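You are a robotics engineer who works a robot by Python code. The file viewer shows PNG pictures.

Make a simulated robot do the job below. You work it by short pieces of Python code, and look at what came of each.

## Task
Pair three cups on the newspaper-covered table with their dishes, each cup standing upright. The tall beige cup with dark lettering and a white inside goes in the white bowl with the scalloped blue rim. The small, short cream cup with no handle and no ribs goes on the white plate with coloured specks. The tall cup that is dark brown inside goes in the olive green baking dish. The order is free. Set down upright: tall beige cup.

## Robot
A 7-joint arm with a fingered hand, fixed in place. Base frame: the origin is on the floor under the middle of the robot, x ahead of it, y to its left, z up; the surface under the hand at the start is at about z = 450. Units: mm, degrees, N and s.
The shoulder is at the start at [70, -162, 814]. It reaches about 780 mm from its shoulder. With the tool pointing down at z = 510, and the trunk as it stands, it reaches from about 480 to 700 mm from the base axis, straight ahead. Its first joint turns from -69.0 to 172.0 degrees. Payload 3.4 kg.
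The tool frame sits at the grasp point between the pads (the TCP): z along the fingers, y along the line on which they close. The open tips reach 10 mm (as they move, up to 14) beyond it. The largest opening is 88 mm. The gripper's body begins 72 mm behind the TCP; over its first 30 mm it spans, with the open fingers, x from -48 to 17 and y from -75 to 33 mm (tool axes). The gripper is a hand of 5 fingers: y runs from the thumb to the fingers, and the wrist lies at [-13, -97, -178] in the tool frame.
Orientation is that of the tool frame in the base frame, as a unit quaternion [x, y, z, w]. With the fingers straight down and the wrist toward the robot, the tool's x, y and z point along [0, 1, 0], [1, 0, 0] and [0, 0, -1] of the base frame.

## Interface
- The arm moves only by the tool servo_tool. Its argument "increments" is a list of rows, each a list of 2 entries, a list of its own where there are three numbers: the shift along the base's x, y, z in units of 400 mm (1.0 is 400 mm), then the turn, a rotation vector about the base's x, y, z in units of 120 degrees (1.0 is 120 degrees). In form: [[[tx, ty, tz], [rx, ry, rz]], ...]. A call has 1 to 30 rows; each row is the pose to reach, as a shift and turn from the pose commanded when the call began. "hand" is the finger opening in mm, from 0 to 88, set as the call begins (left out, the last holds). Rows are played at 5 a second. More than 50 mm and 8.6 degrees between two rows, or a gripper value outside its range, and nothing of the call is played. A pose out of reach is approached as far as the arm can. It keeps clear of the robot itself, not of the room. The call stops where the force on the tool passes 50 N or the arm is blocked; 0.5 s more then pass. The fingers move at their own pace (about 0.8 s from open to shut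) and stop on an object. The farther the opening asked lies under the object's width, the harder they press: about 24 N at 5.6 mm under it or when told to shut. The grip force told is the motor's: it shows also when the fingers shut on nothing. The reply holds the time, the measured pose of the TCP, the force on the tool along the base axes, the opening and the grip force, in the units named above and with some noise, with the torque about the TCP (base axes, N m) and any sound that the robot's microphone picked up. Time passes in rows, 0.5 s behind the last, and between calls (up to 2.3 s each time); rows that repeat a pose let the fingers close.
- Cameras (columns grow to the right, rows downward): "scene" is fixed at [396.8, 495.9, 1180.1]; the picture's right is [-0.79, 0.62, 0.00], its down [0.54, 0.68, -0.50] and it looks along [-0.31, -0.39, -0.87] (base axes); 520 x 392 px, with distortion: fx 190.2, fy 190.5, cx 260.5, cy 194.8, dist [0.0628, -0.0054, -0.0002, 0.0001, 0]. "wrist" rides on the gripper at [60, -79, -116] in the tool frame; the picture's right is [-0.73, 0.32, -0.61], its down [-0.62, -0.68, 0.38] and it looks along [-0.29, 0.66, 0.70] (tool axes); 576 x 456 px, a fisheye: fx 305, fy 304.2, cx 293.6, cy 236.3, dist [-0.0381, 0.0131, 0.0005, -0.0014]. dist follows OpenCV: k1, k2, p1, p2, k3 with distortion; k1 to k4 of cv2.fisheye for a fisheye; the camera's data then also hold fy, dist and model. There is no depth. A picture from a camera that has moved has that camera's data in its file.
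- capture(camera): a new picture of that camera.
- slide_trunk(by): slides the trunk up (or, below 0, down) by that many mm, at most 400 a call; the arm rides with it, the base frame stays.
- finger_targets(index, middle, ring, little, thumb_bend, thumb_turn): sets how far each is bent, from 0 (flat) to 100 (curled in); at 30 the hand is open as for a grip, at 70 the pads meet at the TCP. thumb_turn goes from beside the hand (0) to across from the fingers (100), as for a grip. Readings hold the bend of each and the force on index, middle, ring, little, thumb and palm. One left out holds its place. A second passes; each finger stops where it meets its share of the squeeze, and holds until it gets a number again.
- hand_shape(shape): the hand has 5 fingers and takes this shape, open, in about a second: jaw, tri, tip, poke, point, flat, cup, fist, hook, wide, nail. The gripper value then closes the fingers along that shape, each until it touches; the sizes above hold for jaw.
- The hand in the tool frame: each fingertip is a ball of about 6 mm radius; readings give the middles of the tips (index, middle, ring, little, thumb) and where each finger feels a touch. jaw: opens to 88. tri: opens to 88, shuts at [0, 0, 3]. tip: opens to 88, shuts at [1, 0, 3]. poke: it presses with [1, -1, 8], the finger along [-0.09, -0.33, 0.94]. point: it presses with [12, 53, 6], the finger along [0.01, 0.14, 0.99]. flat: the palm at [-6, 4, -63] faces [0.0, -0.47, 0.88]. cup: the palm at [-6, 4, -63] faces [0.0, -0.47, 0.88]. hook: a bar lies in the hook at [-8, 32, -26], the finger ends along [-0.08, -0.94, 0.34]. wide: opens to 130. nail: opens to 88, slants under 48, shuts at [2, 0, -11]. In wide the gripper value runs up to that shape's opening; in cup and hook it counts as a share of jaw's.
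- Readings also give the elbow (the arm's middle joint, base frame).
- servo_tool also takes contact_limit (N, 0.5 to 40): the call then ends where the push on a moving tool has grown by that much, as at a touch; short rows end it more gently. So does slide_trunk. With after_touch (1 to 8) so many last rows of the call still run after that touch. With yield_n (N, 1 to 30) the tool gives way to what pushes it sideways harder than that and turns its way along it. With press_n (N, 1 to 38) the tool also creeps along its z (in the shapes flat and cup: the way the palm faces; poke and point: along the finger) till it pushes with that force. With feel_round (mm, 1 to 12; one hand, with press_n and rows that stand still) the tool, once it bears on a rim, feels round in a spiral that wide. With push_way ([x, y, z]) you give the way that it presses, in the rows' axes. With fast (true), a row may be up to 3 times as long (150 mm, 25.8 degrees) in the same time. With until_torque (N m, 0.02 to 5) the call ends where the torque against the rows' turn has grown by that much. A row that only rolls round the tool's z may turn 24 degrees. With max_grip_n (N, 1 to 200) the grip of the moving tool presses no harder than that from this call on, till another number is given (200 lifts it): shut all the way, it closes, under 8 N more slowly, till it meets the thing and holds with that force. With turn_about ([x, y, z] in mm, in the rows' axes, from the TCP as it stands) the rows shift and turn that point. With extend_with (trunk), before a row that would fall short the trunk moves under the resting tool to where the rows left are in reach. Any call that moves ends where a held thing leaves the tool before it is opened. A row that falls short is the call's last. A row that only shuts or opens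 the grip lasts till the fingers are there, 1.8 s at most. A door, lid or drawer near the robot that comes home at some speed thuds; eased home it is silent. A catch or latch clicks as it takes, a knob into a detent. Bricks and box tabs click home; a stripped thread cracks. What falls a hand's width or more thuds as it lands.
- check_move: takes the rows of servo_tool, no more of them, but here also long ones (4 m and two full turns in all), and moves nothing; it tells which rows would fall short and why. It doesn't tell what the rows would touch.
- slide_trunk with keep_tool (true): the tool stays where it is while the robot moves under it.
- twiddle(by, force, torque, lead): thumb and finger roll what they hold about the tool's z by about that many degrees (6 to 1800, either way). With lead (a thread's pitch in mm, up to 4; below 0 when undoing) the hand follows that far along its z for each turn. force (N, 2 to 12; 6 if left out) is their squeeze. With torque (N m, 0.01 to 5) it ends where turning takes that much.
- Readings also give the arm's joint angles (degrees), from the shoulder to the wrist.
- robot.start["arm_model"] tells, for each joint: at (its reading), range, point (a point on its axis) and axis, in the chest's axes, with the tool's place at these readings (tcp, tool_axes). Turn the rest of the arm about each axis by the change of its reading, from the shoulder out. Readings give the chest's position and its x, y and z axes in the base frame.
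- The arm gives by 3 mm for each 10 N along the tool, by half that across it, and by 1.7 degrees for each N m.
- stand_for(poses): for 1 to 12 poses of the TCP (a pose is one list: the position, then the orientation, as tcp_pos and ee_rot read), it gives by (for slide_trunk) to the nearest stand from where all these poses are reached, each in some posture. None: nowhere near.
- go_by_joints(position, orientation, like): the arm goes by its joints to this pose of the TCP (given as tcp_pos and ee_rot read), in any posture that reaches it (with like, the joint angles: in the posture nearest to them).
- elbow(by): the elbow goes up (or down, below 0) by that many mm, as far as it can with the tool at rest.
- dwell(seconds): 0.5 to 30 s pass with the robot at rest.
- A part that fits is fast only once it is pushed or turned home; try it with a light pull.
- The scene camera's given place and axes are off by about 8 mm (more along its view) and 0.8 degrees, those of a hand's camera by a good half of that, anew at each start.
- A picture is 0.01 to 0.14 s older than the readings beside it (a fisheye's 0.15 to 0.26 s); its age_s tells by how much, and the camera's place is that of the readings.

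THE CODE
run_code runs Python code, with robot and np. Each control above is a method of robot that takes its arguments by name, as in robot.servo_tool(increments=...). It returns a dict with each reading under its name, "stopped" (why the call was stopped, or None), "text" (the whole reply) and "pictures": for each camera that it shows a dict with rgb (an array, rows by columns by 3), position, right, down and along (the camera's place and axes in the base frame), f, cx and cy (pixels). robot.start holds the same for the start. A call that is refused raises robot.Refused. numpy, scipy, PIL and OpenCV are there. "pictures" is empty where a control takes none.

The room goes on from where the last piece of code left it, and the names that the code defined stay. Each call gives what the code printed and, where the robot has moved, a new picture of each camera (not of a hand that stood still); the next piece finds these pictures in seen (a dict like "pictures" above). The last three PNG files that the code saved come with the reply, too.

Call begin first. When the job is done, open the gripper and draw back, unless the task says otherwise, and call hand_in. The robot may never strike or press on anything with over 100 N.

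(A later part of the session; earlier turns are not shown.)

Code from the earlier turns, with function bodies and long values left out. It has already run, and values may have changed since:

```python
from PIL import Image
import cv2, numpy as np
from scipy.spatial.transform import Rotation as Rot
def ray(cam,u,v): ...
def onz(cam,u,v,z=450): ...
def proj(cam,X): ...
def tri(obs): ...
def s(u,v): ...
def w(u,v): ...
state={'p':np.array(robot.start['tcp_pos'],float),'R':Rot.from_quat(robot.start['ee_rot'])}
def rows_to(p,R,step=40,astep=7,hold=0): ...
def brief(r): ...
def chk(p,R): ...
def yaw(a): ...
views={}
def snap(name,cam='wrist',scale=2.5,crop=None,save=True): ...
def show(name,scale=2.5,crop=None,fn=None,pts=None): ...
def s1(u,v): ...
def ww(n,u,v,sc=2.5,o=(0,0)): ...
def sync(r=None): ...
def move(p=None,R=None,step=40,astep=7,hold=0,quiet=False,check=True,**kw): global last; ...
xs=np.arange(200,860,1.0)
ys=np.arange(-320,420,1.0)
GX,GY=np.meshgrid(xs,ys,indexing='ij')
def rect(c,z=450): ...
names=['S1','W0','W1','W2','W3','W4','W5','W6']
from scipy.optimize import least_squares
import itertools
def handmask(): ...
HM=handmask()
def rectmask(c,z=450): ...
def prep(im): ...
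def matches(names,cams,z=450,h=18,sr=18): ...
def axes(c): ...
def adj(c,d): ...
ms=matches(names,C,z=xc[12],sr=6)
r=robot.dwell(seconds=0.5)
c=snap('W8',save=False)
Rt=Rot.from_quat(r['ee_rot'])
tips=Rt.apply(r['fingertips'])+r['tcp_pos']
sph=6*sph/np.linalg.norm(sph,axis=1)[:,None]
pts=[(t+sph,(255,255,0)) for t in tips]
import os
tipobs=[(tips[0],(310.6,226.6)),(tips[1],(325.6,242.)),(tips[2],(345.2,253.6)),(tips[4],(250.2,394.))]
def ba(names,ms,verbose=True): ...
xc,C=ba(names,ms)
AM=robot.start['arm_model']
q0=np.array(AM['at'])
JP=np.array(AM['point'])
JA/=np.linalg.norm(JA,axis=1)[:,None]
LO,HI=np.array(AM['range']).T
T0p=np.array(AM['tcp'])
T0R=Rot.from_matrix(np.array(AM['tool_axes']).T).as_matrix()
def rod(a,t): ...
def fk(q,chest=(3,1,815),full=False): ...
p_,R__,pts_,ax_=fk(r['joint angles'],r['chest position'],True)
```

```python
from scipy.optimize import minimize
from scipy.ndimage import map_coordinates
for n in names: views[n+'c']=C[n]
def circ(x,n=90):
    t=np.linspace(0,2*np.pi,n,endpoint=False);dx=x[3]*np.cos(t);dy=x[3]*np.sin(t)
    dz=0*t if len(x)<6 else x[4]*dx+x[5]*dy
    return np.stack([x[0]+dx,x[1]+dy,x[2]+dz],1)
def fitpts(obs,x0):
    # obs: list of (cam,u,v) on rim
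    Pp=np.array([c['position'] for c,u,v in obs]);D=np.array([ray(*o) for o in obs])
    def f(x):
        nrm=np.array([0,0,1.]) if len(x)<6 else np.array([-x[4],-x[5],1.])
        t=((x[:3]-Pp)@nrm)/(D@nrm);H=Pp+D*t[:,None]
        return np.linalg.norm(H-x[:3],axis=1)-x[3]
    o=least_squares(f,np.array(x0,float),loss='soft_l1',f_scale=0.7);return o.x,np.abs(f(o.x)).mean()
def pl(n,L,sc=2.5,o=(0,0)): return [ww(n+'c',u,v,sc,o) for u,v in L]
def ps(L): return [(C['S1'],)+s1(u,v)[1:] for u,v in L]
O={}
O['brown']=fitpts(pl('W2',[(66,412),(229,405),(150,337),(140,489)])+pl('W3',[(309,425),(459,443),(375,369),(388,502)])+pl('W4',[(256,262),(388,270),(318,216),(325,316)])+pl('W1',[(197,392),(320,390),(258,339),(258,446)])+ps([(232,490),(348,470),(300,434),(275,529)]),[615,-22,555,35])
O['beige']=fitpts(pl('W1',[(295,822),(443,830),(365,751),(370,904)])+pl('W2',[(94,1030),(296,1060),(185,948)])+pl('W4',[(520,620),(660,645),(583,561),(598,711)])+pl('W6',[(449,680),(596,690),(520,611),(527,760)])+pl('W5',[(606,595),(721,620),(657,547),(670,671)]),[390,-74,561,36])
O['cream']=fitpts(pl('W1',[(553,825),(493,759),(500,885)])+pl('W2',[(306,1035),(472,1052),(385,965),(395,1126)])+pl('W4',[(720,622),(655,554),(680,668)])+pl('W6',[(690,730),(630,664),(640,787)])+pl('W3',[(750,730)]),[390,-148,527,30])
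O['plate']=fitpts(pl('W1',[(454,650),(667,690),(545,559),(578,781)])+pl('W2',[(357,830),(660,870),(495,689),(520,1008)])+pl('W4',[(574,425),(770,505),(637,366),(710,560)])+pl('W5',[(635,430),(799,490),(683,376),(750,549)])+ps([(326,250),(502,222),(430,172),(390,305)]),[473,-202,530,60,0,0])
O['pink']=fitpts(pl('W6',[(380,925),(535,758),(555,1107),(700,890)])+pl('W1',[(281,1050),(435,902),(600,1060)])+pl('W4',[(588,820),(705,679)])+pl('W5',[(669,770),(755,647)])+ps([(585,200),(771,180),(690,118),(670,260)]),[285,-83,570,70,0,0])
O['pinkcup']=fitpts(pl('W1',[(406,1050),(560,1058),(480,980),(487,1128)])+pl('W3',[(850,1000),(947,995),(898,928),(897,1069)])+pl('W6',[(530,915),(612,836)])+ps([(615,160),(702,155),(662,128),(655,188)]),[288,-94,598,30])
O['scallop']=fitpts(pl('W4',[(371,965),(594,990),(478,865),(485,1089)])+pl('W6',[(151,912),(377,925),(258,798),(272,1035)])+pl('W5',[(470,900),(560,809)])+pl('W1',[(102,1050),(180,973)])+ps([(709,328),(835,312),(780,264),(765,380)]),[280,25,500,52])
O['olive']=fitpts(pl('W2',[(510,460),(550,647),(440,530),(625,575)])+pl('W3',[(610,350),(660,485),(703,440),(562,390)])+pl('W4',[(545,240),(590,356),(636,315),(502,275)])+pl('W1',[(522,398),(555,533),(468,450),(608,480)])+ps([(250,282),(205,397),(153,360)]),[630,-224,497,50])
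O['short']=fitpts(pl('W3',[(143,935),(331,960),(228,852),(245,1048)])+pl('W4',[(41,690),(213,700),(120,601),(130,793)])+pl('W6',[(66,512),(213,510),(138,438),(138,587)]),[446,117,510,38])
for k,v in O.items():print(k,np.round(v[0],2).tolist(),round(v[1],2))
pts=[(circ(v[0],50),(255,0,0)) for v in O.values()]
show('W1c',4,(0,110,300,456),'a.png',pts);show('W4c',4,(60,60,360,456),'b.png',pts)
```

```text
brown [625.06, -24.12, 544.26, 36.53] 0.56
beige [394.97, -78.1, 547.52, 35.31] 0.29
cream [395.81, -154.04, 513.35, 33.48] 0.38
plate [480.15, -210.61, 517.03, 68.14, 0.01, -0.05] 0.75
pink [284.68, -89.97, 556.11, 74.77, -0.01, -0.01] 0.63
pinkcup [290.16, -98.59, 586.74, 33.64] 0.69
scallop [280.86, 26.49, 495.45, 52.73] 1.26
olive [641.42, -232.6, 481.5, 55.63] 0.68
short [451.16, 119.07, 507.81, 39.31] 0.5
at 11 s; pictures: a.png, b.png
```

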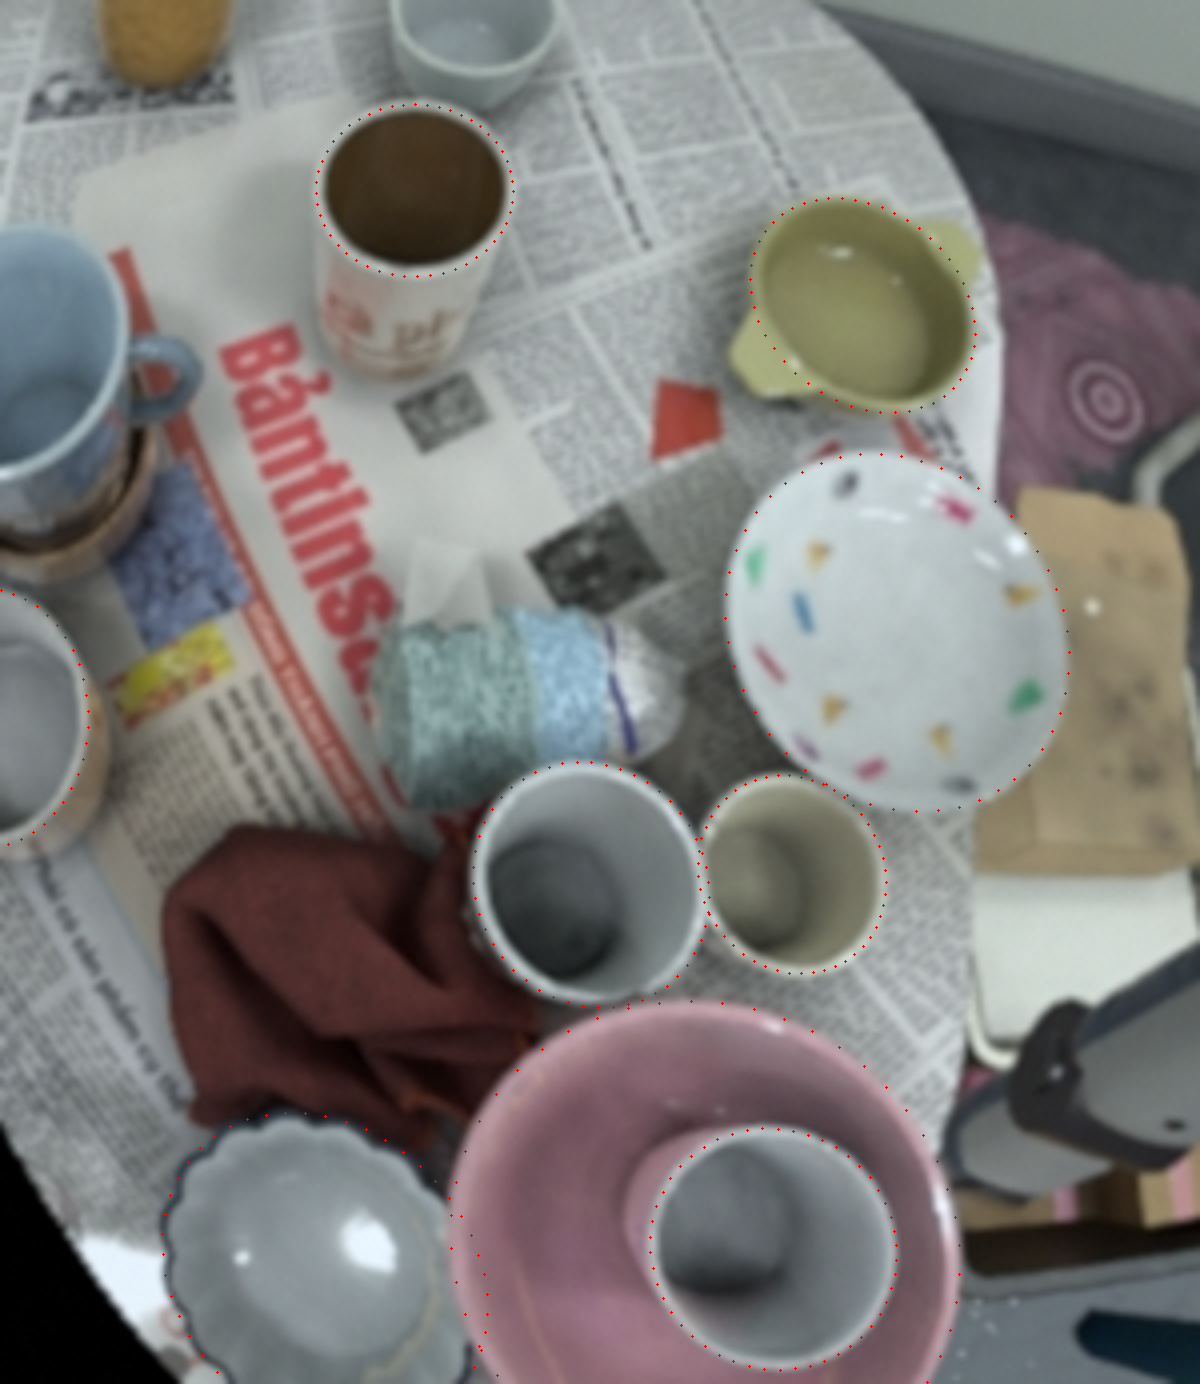

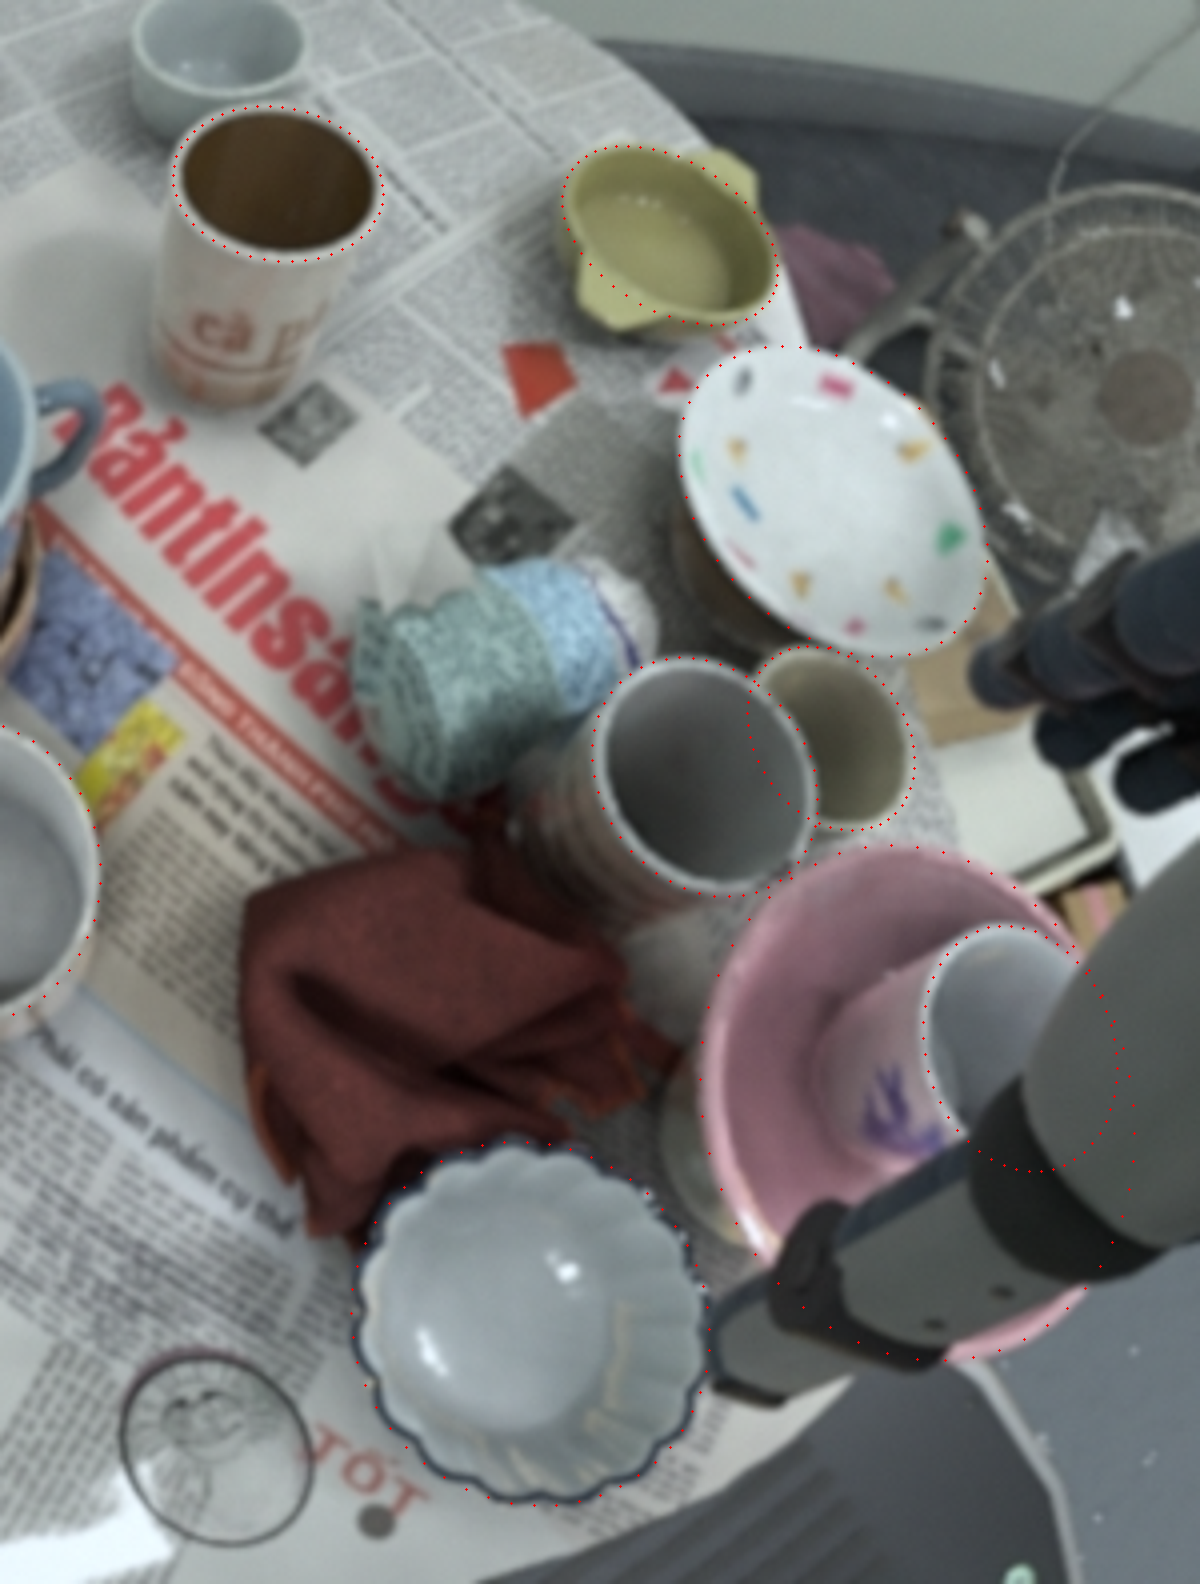

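```python
def ik(p,R,qs,dz=0,wj=0.15):
    Rm=R.as_matrix();ch=(3,1,815+dz);mid=(LO+HI)/2;half=(HI-LO)/2
    def f(q):
        pp,RR=fk(q,ch)
        m=np.minimum(q-LO,HI-q)
        return np.concatenate([pp-p,Rot.from_matrix(RR@Rm.T).as_rotvec(degrees=True)*4,wj*np.maximum(0,25-m)**1.5/5,0.002*(q-qs)])
    o=least_squares(f,np.clip(qs,LO+.5,HI-.5),bounds=(LO,HI),max_nfev=60);q=o.x
    return q,np.linalg.norm(f(q)[:6]),np.minimum(q-LO,HI-q).min()
qn=np.array(r['joint angles'])
for nm,p,yaws in [('brown',[625,-24,525],[0,30,60]),('olive',[641,-233,535],[-20,10,40]),('beige',[395,-78,530],[70,85,100]),('cream',[396,-154,497],[70,85]),('plate',[480,-211,555],[30,60,85]),('scal',[281,26,538],[10,25,40])]:
    for a in yaws:
        s_=''
        for dz in [-50,0,75,150,225,300]:
            q,e,m=ik(np.array(p,float),yaw(a),qn,dz)
            s_+=' | %d: e%.0f m%.0f(j%d)'%(dz,e,m,np.minimum(q-LO,HI-q).argmin()+1)
        print(nm,a,s_)
```

```text
brown 0  | -50: e0 m25(j3) | 0: e0 m30(j3) | 75: e0 m29(j3) | 150: e0 m31(j2) | 225: e8 m10(j4) | 300: e53 m10(j4)
brown 30  | -50: e0 m25(j3) | 0: e0 m25(j3) | 75: e0 m25(j3) | 150: e0 m25(j3) | 225: e15 m10(j4) | 300: e58 m10(j4)
brown 60  | -50: e0 m24(j3) | 0: e0 m24(j3) | 75: e0 m24(j3) | 150: e7 m11(j4) | 225: e39 m10(j4) | 300: e79 m10(j4)
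olive -20  | -50: e0 m25(j3) | 0: e0 m30(j6) | 75: e0 m25(j3) | 150: e0 m25(j3) | 225: e6 m11(j4) | 300: e49 m10(j4)
olive 10  | -50: e0 m33(j3) | 0: e0 m30(j3) | 75: e0 m25(j3) | 150: e0 m30(j3) | 225: e13 m10(j4) | 300: e55 m10(j4)
olive 40  | -50: e0 m34(j6) | 0: e0 m40(j6) | 75: e0 m24(j3) | 150: e7 m11(j4) | 225: e38 m10(j4) | 300: e76 m10(j4)
beige 70  | -50: e0 m17(j4) | 0: e0 m20(j4) | 75: e0 m24(j3) | 150: e0 m24(j3) | 225: e0 m24(j3) | 300: e0 m24(j3)
beige 85  | -50: e0 m23(j4) | 0: e0 m26(j4) | 75: e0 m25(j3) | 150: e0 m29(j3) | 225: e0 m24(j3) | 300: e0 m24(j3)
beige 100  | -50: e0 m30(j4) | 0: e0 m32(j4) | 75: e0 m35(j3) | 150: e0 m31(j3) | 225: e0 m24(j3) | 300: e0 m24(j3)
cream 70  | -50: e0 m22(j4) | 0: e0 m25(j3) | 75: e0 m25(j3) | 150: e0 m24(j3) | 225: e0 m24(j3) | 300: e0 m24(j3)
cream 85  | -50: e0 m28(j4) | 0: e0 m32(j4) | 75: e0 m33(j3) | 150: e0 m24(j3) | 225: e0 m24(j3) | 300: e0 m24(j3)
plate 30  | -50: e0 m25(j3) | 0: e0 m25(j3) | 75: e0 m24(j3) | 150: e0 m24(j3) | 225: e0 m25(j3) | 300: e0 m39(j3)
plate 60  | -50: e0 m33(j3) | 0: e0 m32(j3) | 75: e0 m33(j3) | 150: e0 m24(j3) | 225: e0 m24(j3) | 300: e0 m24(j3)
plate 85  | -50: e0 m24(j6) | 0: e0 m28(j6) | 75: e0 m32(j5) | 150: e0 m32(j5) | 225: e0 m24(j3) | 300: e7 m11(j4)
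scal 10  | -50: e25 m0(j4) | 0: e12 m0(j4) | 75: e2 m0(j6) | 150: e15 m0(j6) | 225: e5 m0(j6) | 300: e0 m16(j6)
scal 25  | -50: e34 m0(j4) | 0: e21 m0(j4) | 75: e1 m0(j6) | 150: e2 m0(j6) | 225: e0 m12(j6) | 300: e0 m22(j6)
scal 40  | -50: e35 m0(j4) | 0: e22 m0(j4) | 75: e0 m4(j4) | 150: e0 m11(j6) | 225: e0 m22(j6) | 300: e0 m24(j3)
at 11 s; pictures: none, as the robot has not moved
```

```python
def snapc(name,scale=2.5,crop=None,pts=None,save=True):
    robot.dwell(seconds=0.5)
    c=snap(name,save=False);views[name+'c']=adj(c,xc[:6])
    if save: show(name+'c',scale,crop,name+'.png',pts)
    return views[name+'c']
move([450,-50,730],yaw(-10))
move([560,-30,690],yaw(10),hold=2)
snapc('W9',save=False)
move([625,-24,620],yaw(10),hold=2)
r=robot.hand_shape(shape='tri');print(r['text'])
snapc('W10',pts=[(circ(v[0],50),(255,0,0)) for v in O.values()])
```

```text
t 12.3 pos [451.2, -49.8, 730.4] q [0.766, 0.643, 0.001, -0.001] F [-0.3, -0.4, -0.3] T [-0.03, -0.02, -0.01] w 87.8 g 0.0 stop None
   J [141.2, 23.3, -128.0, 125.1, 83.4, -62.0, 107.2] elbow [264.4, -260.6, 1032.8] ff [0.0, 0.0, 0.0, 0.0, 0.0, 0.0]
t 13.3 pos [559.7, -28.5, 690.4] q [0.641, 0.767, 0.0, 0.002] F [-0.7, -0.2, 0.2] T [0.0, -0.01, 0.01] w 87.8 g 0.0 stop None
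   J [123.1, 23.4, -125.6, 100.6, 78.9, -48.4, 73.3] elbow [323.9, -258.8, 960.3] ff [0.1, 0.0, 0.1, 0.1, 0.0, 0.0]
t 14.9 pos [624.6, -22.5, 620.0] q [0.642, 0.767, 0.002, -0.001] F [-0.4, 0.1, -0.4] T [-0.02, -0.01, 0.03] w 87.8 g 0.0 stop None
   J [108.5, 17.8, -124.0, 81.3, 76.8, -43.4, 65.1] elbow [362.8, -237.2, 892.0] ff [0.1, 0.0, 0.0, 0.0, 0.0, 0.1]
time: 15.8
tcp_pos: [624.7, -22.5, 620.1]
ee_rot: [0.642, 0.767, 0.002, 0.0]
wrist_force: [0.1, -0.2, -0.5]
ft_torque: [0.01, 0.03, 0.01]
gripper_width: 86.3
grip_force: 0.1
shape: tri
bend: [31.0, 30.0, 92.0, 93.0, 30.0, 97.0]
finger forces: [0.0, 0.0, 0.0, 0.0, 0.0, 0.0]
fingertips: [[7.7, 49.8, 2.0], [-6.8, 49.9, 3.1], [-21.3, -6.6, -42.5], [-31.4, -6.3, -47.7], [-0.2, -50.4, 1.1]]
joint angles: [108.5, 17.9, -124.1, 81.4, 76.6, -43.4, 65.3]
elbow: [362.8, -237.2, 892.0]
trunk travel left (down, up): [-300.0, 640.0]
chest position: [4.4, 1.7, 813.9]
chest axes: [[1.0, 0.0001, -0.0047], [-0.0001, 1.0, -0.0016], [0.0047, 0.0016, 1.0]]
at 16 s; pictures: scene, wrist, W10.png
```

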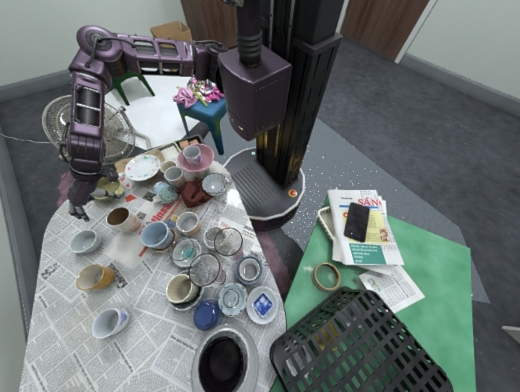

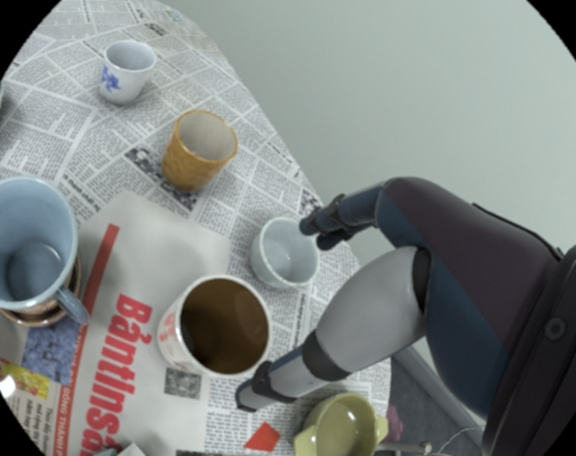

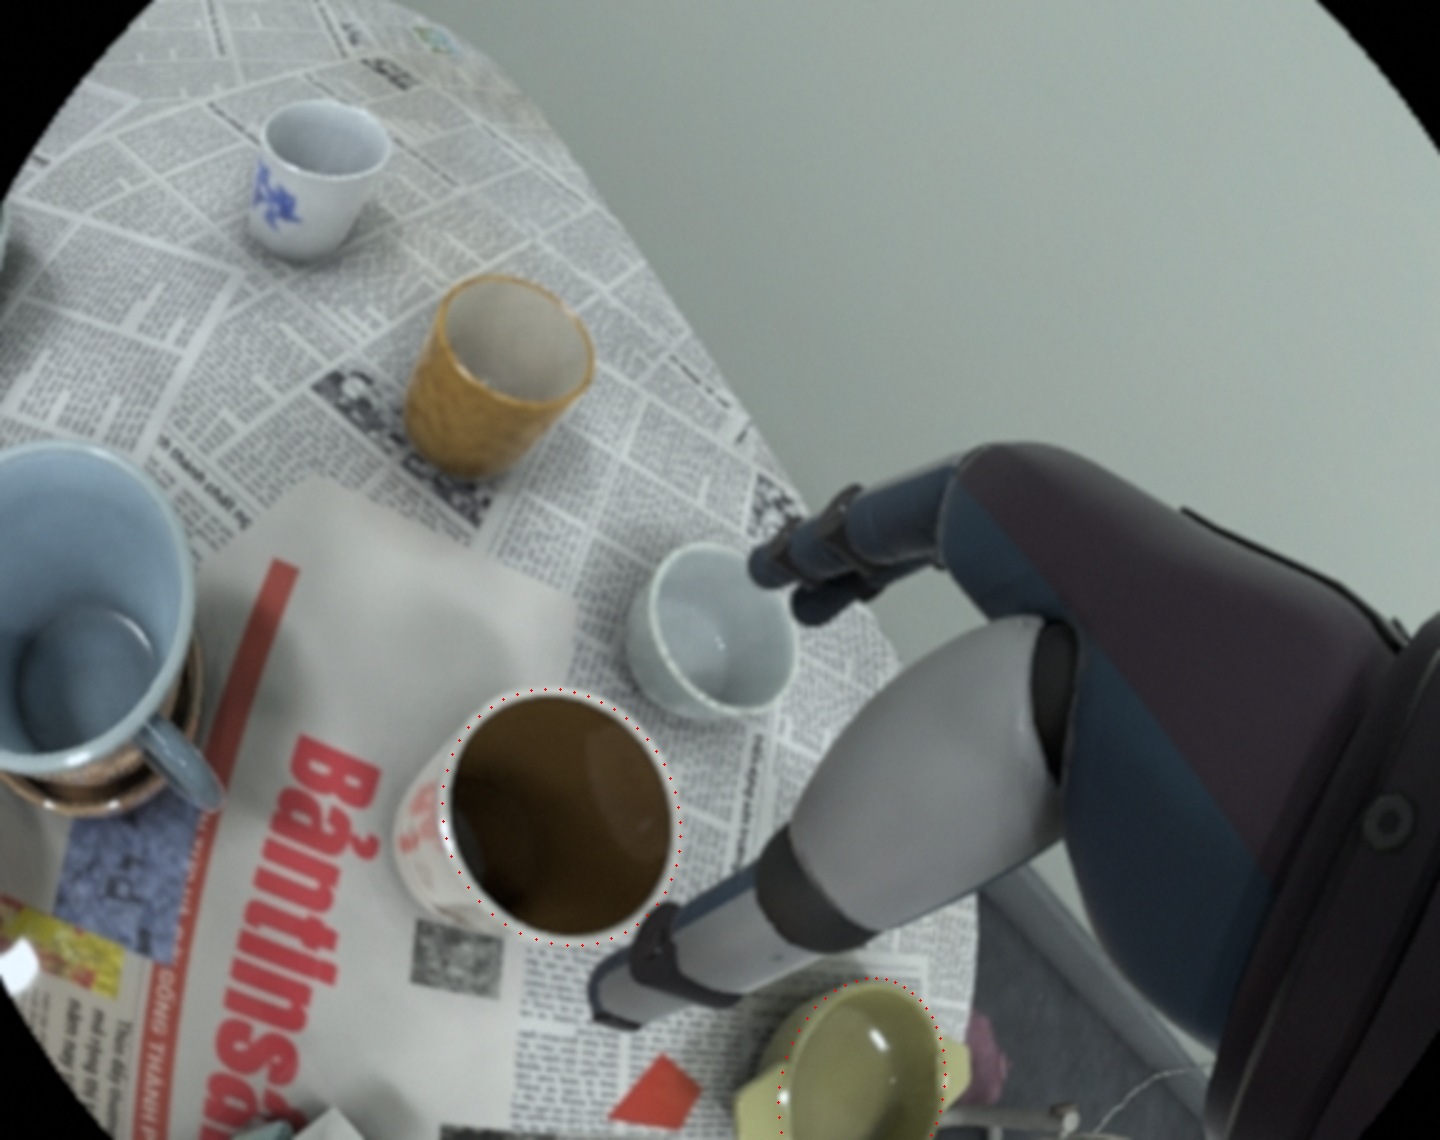

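```python
r=robot.hand_shape(shape='jaw')
def meas(n=3):
    ps_=[];qs=[];Fs=[]
    for i in range(n):
        r=robot.dwell(seconds=0.5);ps_.append(r['tcp_pos']);qs.append(r['ee_rot']);Fs.append(r['wrist_force'])
    return np.mean(ps_,0),Rot.from_quat(qs).mean(),np.mean(Fs,0),r
def goto(p,R,**kw):
    # move, then rebase the bookkeeping on the measured pose
    r=move(p,R,**kw)
    if r['stopped']: return r
    pm,Rm,F,r=meas(2);state['p']=pm;state['R']=Rm
    return r
def tcp_for(c,z,R,off=(-5,0)):
    d=R.apply([off[0],off[1],0]);return np.array([c[0]-d[0],c[1]-d[1],z])
Rb=yaw(10)
pb=tcp_for(O['brown'][0],565,Rb);print(pb)
goto(pb,Rb,step=25,hold=1,hand=88,max_grip_n=10)
goto(pb,Rb,hold=1)
snapc('W11',4,(130,150,420,440),pts=[(circ(O['brown'][0],50),(255,0,0))])
print(state['p'])
```

```text
[624.2 -19.2 565. ]
t 18.3 pos [624.0, -18.3, 564.6] q [0.642, 0.767, 0.002, 0.0] F [0.2, 0.2, 0.4] T [0.0, -0.02, -0.01] w 88.0 g 0.1 stop None
   J [100.9, 17.0, -123.1, 79.4, 67.8, -42.1, 70.1] elbow [371.7, -228.6, 854.1] ff [0.1, 0.0, 0.1, 0.0, 0.0, 0.1]
t 19.8 pos [624.3, -18.6, 565.0] q [0.642, 0.767, 0.002, 0.0] F [-0.3, 0.5, -0.2] T [0.01, 0.0, -0.01] w 88.0 g 0.0 stop None
   J [101.0, 17.1, -123.1, 79.3, 68.0, -42.0, 69.8] elbow [371.7, -228.6, 854.1] ff [0.1, 0.0, 0.1, 0.1, 0.1, 0.1]
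[625.  -18.5 566.5]
at 21 s; pictures: scene, wrist, W11.png
```

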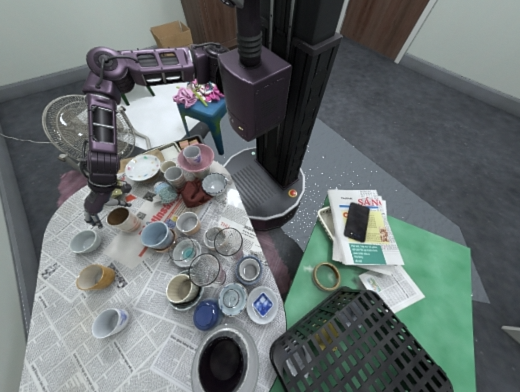

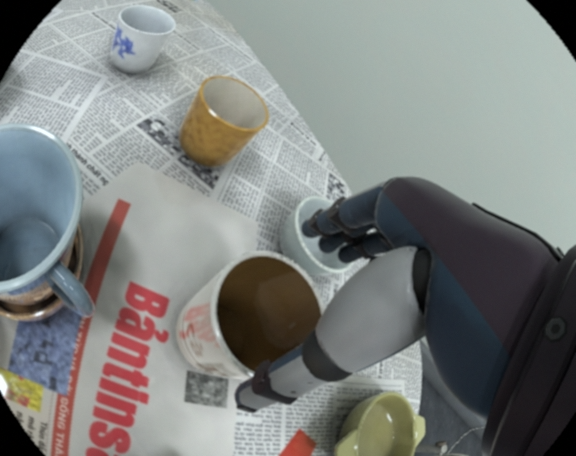

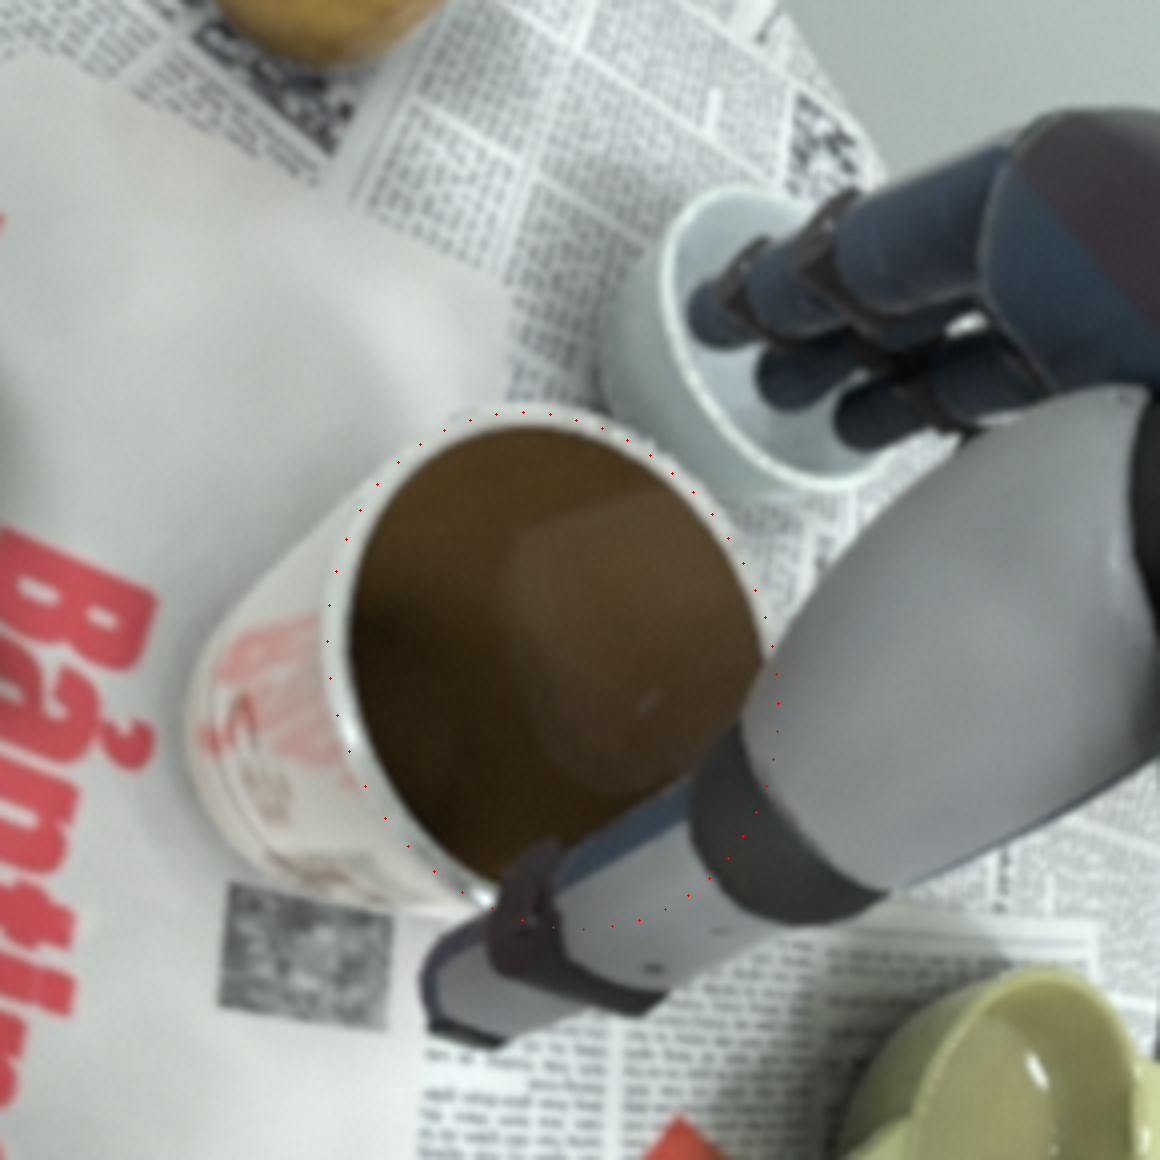

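```python
pg=pb.copy();pg[2]=526
r=move(pg,Rb,step=8,hold=1,contact_limit=3)
if not r['stopped']:
    F0=meas(3);print(F0[0],F0[2])
    r=robot.finger_targets(index=55,middle=55,ring=55,thumb_bend=55);print(r['text'])
    r=robot.dwell(seconds=1);print(r['text'])
snapc('W12',4,(130,150,420,440),pts=[(circ(O['brown'][0],50),(255,0,0))])
```

```text
t 23.5 pos [625.0, -19.9, 525.5] q [0.642, 0.767, -0.002, 0.001] F [0.1, -1.1, 1.0] T [0.01, -0.04, 0.02] w 88.0 g 0.0 stop None
   J [95.8, 16.0, -123.5, 76.6, 63.2, -40.5, 72.2] elbow [376.6, -225.1, 826.3] ff [0.9, 0.1, 0.0, 0.1, 0.2, 0.0]
[624.7 -19.9 525.2] [0.2 0.4 0.7]
time: 26.2
tcp_pos: [624.7, -20.1, 525.0]
ee_rot: [0.642, 0.767, -0.003, 0.001]
wrist_force: [-0.3, 0.2, 0.1]
mean force: [-0.46, 0.04, 0.29]
ft_torque: [0.0, -0.03, -0.02]
gripper_width: 64.4
grip_force: 11.9
shape: fingers
bend: [37.0, 39.0, 43.0, 33.0, 42.0, 96.0]
finger forces: [5.3, 3.2, 3.2, 0.0, 12.3, 0.0]
fingertips: [[6.8, 43.3, 2.3], [-8.4, 40.1, 3.3], [-24.4, 35.1, 3.2], [-35.7, 46.0, -14.6], [4.2, -37.4, 3.0]]
touch: [[7.3, 37.7, -20.5], [-9.4, 35.8, 4.5], [-20.3, 32.6, 3.4], -, [2.8, -34.0, -19.6]]
joint angles: [95.8, 16.0, -123.5, 76.7, 63.2, -40.5, 72.2]
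elbow: [376.6, -225.1, 826.3]
trunk travel left (down, up): [-300.0, 640.0]
chest position: [2.5, 0.4, 812.4]
chest axes: [[1.0, 0.0001, -0.0048], [-0.0001, 1.0, -0.0016], [0.0048, 0.0016, 1.0]]
time: 27.2
tcp_pos: [624.8, -20.0, 525.0]
ee_rot: [0.642, 0.767, -0.003, 0.001]
wrist_force: [0.3, -0.1, -0.1]
mean force: [-0.06, -0.82, 0.36]
ft_torque: [-0.03, -0.06, 0.03]
gripper_width: 64.5
grip_force: 11.6
shape: fingers
bend: [37.0, 39.0, 43.0, 32.0, 42.0, 96.0]
finger forces: [5.1, 3.4, 3.3, 0.0, 12.3, 0.0]
fingertips: [[6.8, 43.3, 2.3], [-8.4, 40.1, 3.3], [-24.5, 33.6, 3.8], [-36.8, 46.9, -15.2], [4.2, -37.4, 3.0]]
touch: [[7.3, 36.8, -20.4], [-8.9, 36.0, 3.6], [-21.1, 31.3, 3.4], -, [2.6, -34.0, -19.4]]
joint angles: [95.8, 16.0, -123.5, 76.7, 63.1, -40.5, 72.3]
elbow: [376.6, -225.1, 826.3]
trunk travel left (down, up): [-300.0, 640.0]
chest position: [2.6, 0.4, 812.4]
chest axes: [[1.0, 0.0001, -0.0048], [-0.0001, 1.0, -0.0016], [0.0048, 0.0016, 1.0]]
at 28 s; pictures: scene, wrist, W12.png
```

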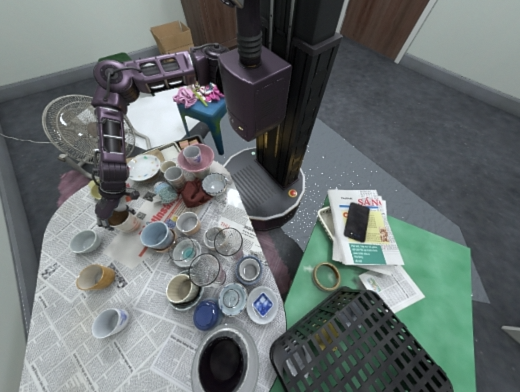

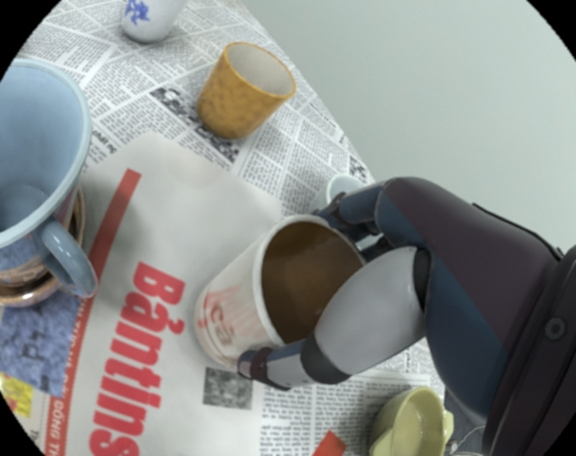

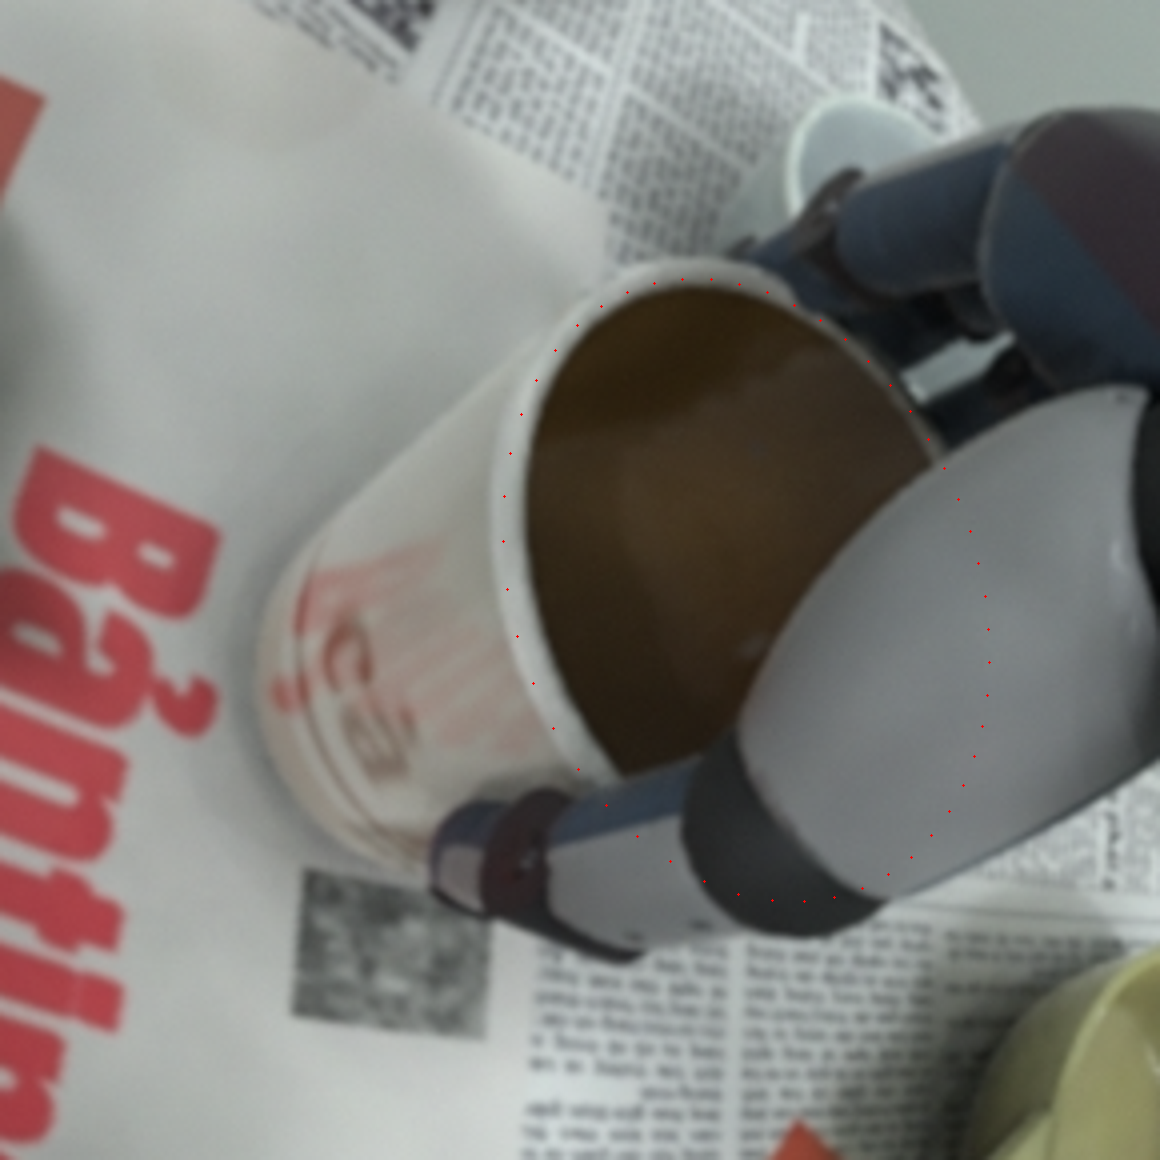

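```python
r=move(pg+[0,0,20],Rb,step=5,hold=2);print(r['text'])
r=robot.dwell(seconds=2);print(r['text'])
snapc('W13',4,(130,150,420,440),pts=[(circ(O['brown'][0]+[0,0,20,0],50),(255,0,0))])
snap('S2','scene',8,(70,160,180,260))
```

```text
t 29.0 pos [623.8, -20.2, 543.5] q [0.642, 0.767, -0.003, 0.001] F [-1.1, 0.4, -1.8] T [-0.03, -0.01, 0.03] w 64.5 g 11.9 stop None
   J [98.0, 16.3, -123.6, 77.8, 65.3, -41.2, 71.3] elbow [370.1, -223.9, 840.8] ff [5.0, 3.4, 3.2, 0.0, 12.2, 0.1]
time: 29.0
tcp_pos: [623.8, -20.2, 543.5]
ee_rot: [0.642, 0.767, -0.003, 0.001]
wrist_force: [-1.1, 0.4, -1.8]
mean force: [-0.03, -0.06, -1.57]
ft_torque: [-0.03, -0.01, 0.03]
gripper_width: 64.5
grip_force: 11.9
shape: fingers
bend: [37.0, 39.0, 43.0, 32.0, 42.0, 96.0]
finger forces: [5.0, 3.4, 3.2, 0.0, 12.2, 0.1]
fingertips: [[6.8, 43.3, 2.3], [-8.4, 40.1, 3.3], [-24.5, 33.6, 3.8], [-36.8, 46.9, -15.2], [5.3, -36.8, 3.0]]
touch: [[6.9, 37.2, -20.7], [-8.0, 36.1, 4.2], [-20.6, 30.8, 3.4], -, [3.3, -34.1, -19.3]]
joint angles: [98.0, 16.3, -123.6, 77.8, 65.3, -41.2, 71.3]
elbow: [370.1, -223.9, 840.8]
joints allow a turn about the tool's z of: [80.0, -20.0]
trunk travel left (down, up): [-300.0, 640.0]
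chest position: [4.8, 1.4, 817.5]
chest axes: [[1.0, 0.0001, -0.005], [-0.0001, 1.0, -0.0017], [0.005, 0.0017, 1.0]]
time: 31.0
tcp_pos: [623.9, -20.2, 543.5]
ee_rot: [0.642, 0.767, -0.003, 0.001]
wrist_force: [-0.6, 0.1, -1.0]
mean force: [-0.22, 0.21, -1.58]
ft_torque: [-0.02, -0.01, 0.01]
gripper_width: 64.5
grip_force: 12.0
shape: fingers
bend: [37.0, 39.0, 43.0, 32.0, 42.0, 96.0]
finger forces: [5.0, 3.5, 3.2, 0.0, 12.3, 0.0]
fingertips: [[6.8, 43.3, 2.3], [-8.4, 40.1, 3.3], [-24.5, 33.6, 3.8], [-36.8, 46.9, -15.2], [5.3, -36.8, 3.0]]
touch: [[6.3, 36.9, -20.7], [-9.3, 35.7, 4.1], [-20.6, 30.7, 3.3], -, [3.3, -33.9, -20.1]]
joint angles: [98.0, 16.3, -123.6, 77.8, 65.3, -41.2, 71.3]
elbow: [372.4, -224.9, 840.9]
trunk travel left (down, up): [-300.0, 640.0]
chest position: [4.8, 1.4, 817.5]
chest axes: [[1.0, 0.0001, -0.005], [-0.0001, 1.0, -0.0016], [0.005, 0.0016, 1.0]]
at 32 s; pictures: scene, wrist, W13.png, S2.png
```

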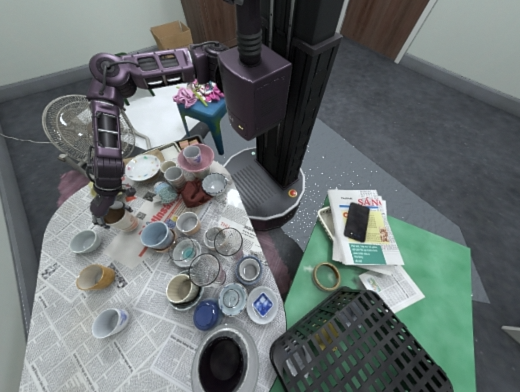

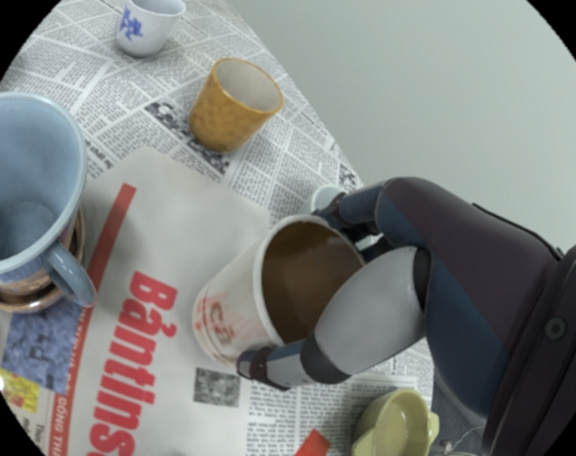

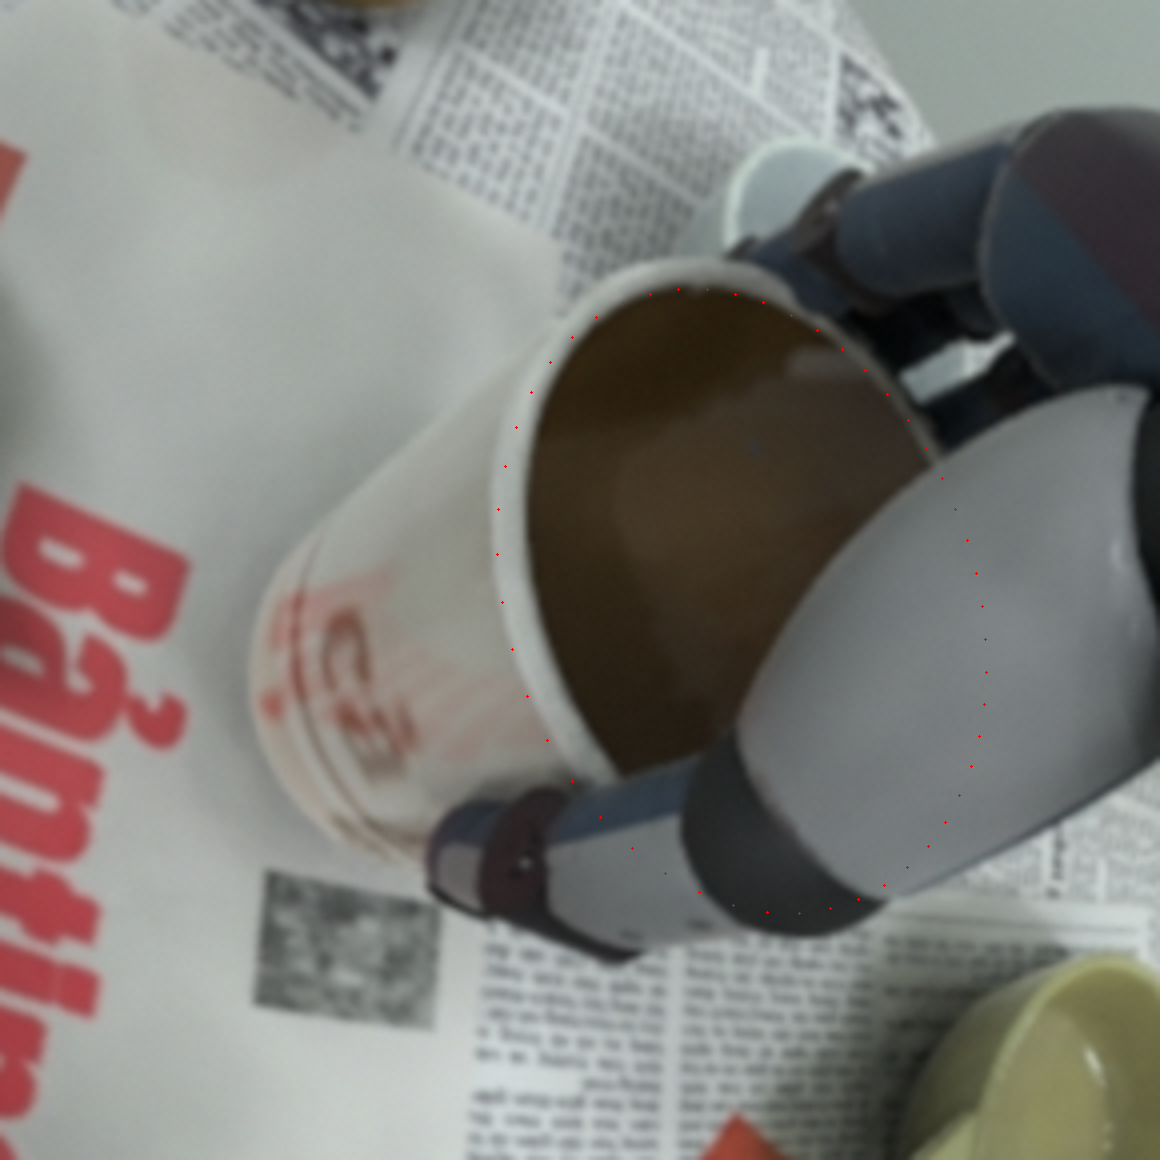

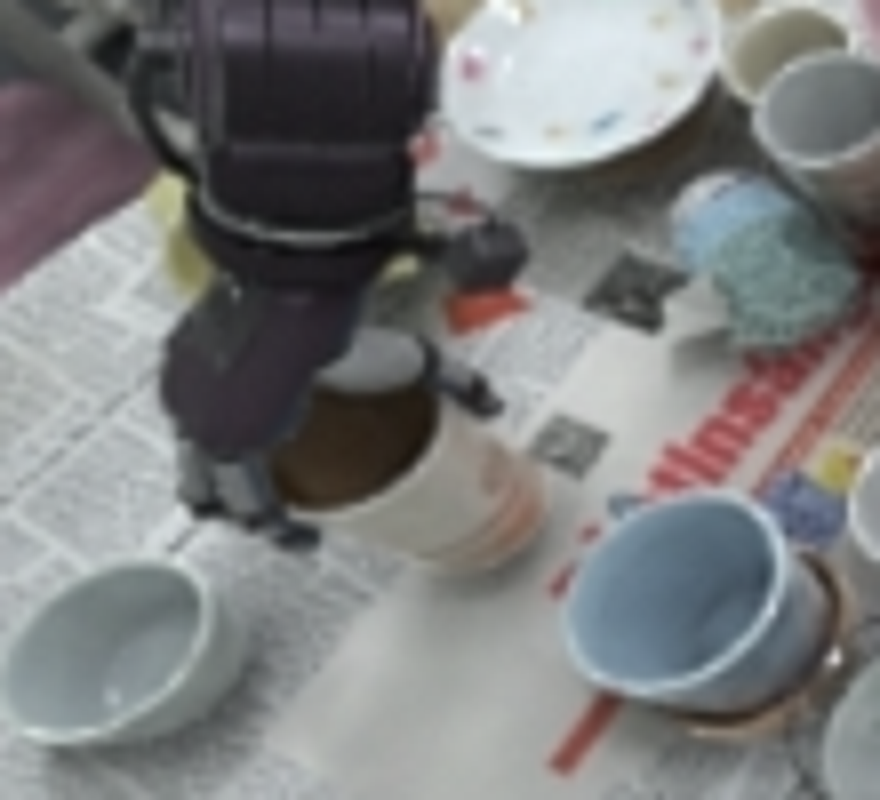

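```python
move([pg[0],pg[1],600],Rb,step=15)
po=tcp_for(O['olive'][0],600,Rb,(-4,1.5));print(po)
goto(po+[0,60,0],Rb,step=20,hold=1)
snapc('W14',3,(100,150,480,456),pts=[(circ(O['olive'][0],50),(255,0,0))])
goto(po,Rb,step=15,hold=1)
snapc('W15',3,(100,150,480,456),pts=[(circ(O['olive'][0],50),(255,0,0))])
```

```text
t 32.7 pos [624.6, -21.2, 599.3] q [0.642, 0.767, -0.003, 0.001] F [0.4, -0.8, -2.0] T [0.04, 0.01, -0.04] w 64.5 g 11.8 stop None
   J [103.4, 18.2, -120.4, 80.2, 71.7, -45.5, 65.8] elbow [365.2, -234.7, 869.1] ff [5.0, 3.4, 3.2, 0.0, 12.2, 0.1]
[ 639.2 -228.9  600. ]
t 34.8 pos [639.2, -169.8, 598.6] q [0.642, 0.767, -0.003, 0.001] F [0.3, 0.1, -2.0] T [-0.03, -0.04, -0.02] w 64.5 g 11.8 stop None
   J [103.5, 36.4, -121.8, 79.0, 80.4, -38.3, 42.3] elbow [328.6, -322.7, 862.4] ff [4.8, 3.4, 3.2, 0.1, 12.0, 0.0]
t 37.5 pos [639.8, -229.0, 600.0] q [0.645, 0.764, 0.001, -0.001] F [0.3, -0.2, -1.4] T [-0.03, 0.0, 0.0] w 64.4 g 12.4 stop None
   J [103.9, 42.6, -122.2, 76.4, 87.6, -36.5, 30.0] elbow [308.5, -353.1, 855.0] ff [4.9, 3.4, 3.3, 0.0, 12.0, 0.0]
at 39 s; pictures: scene, wrist, W14.png, W15.png
```

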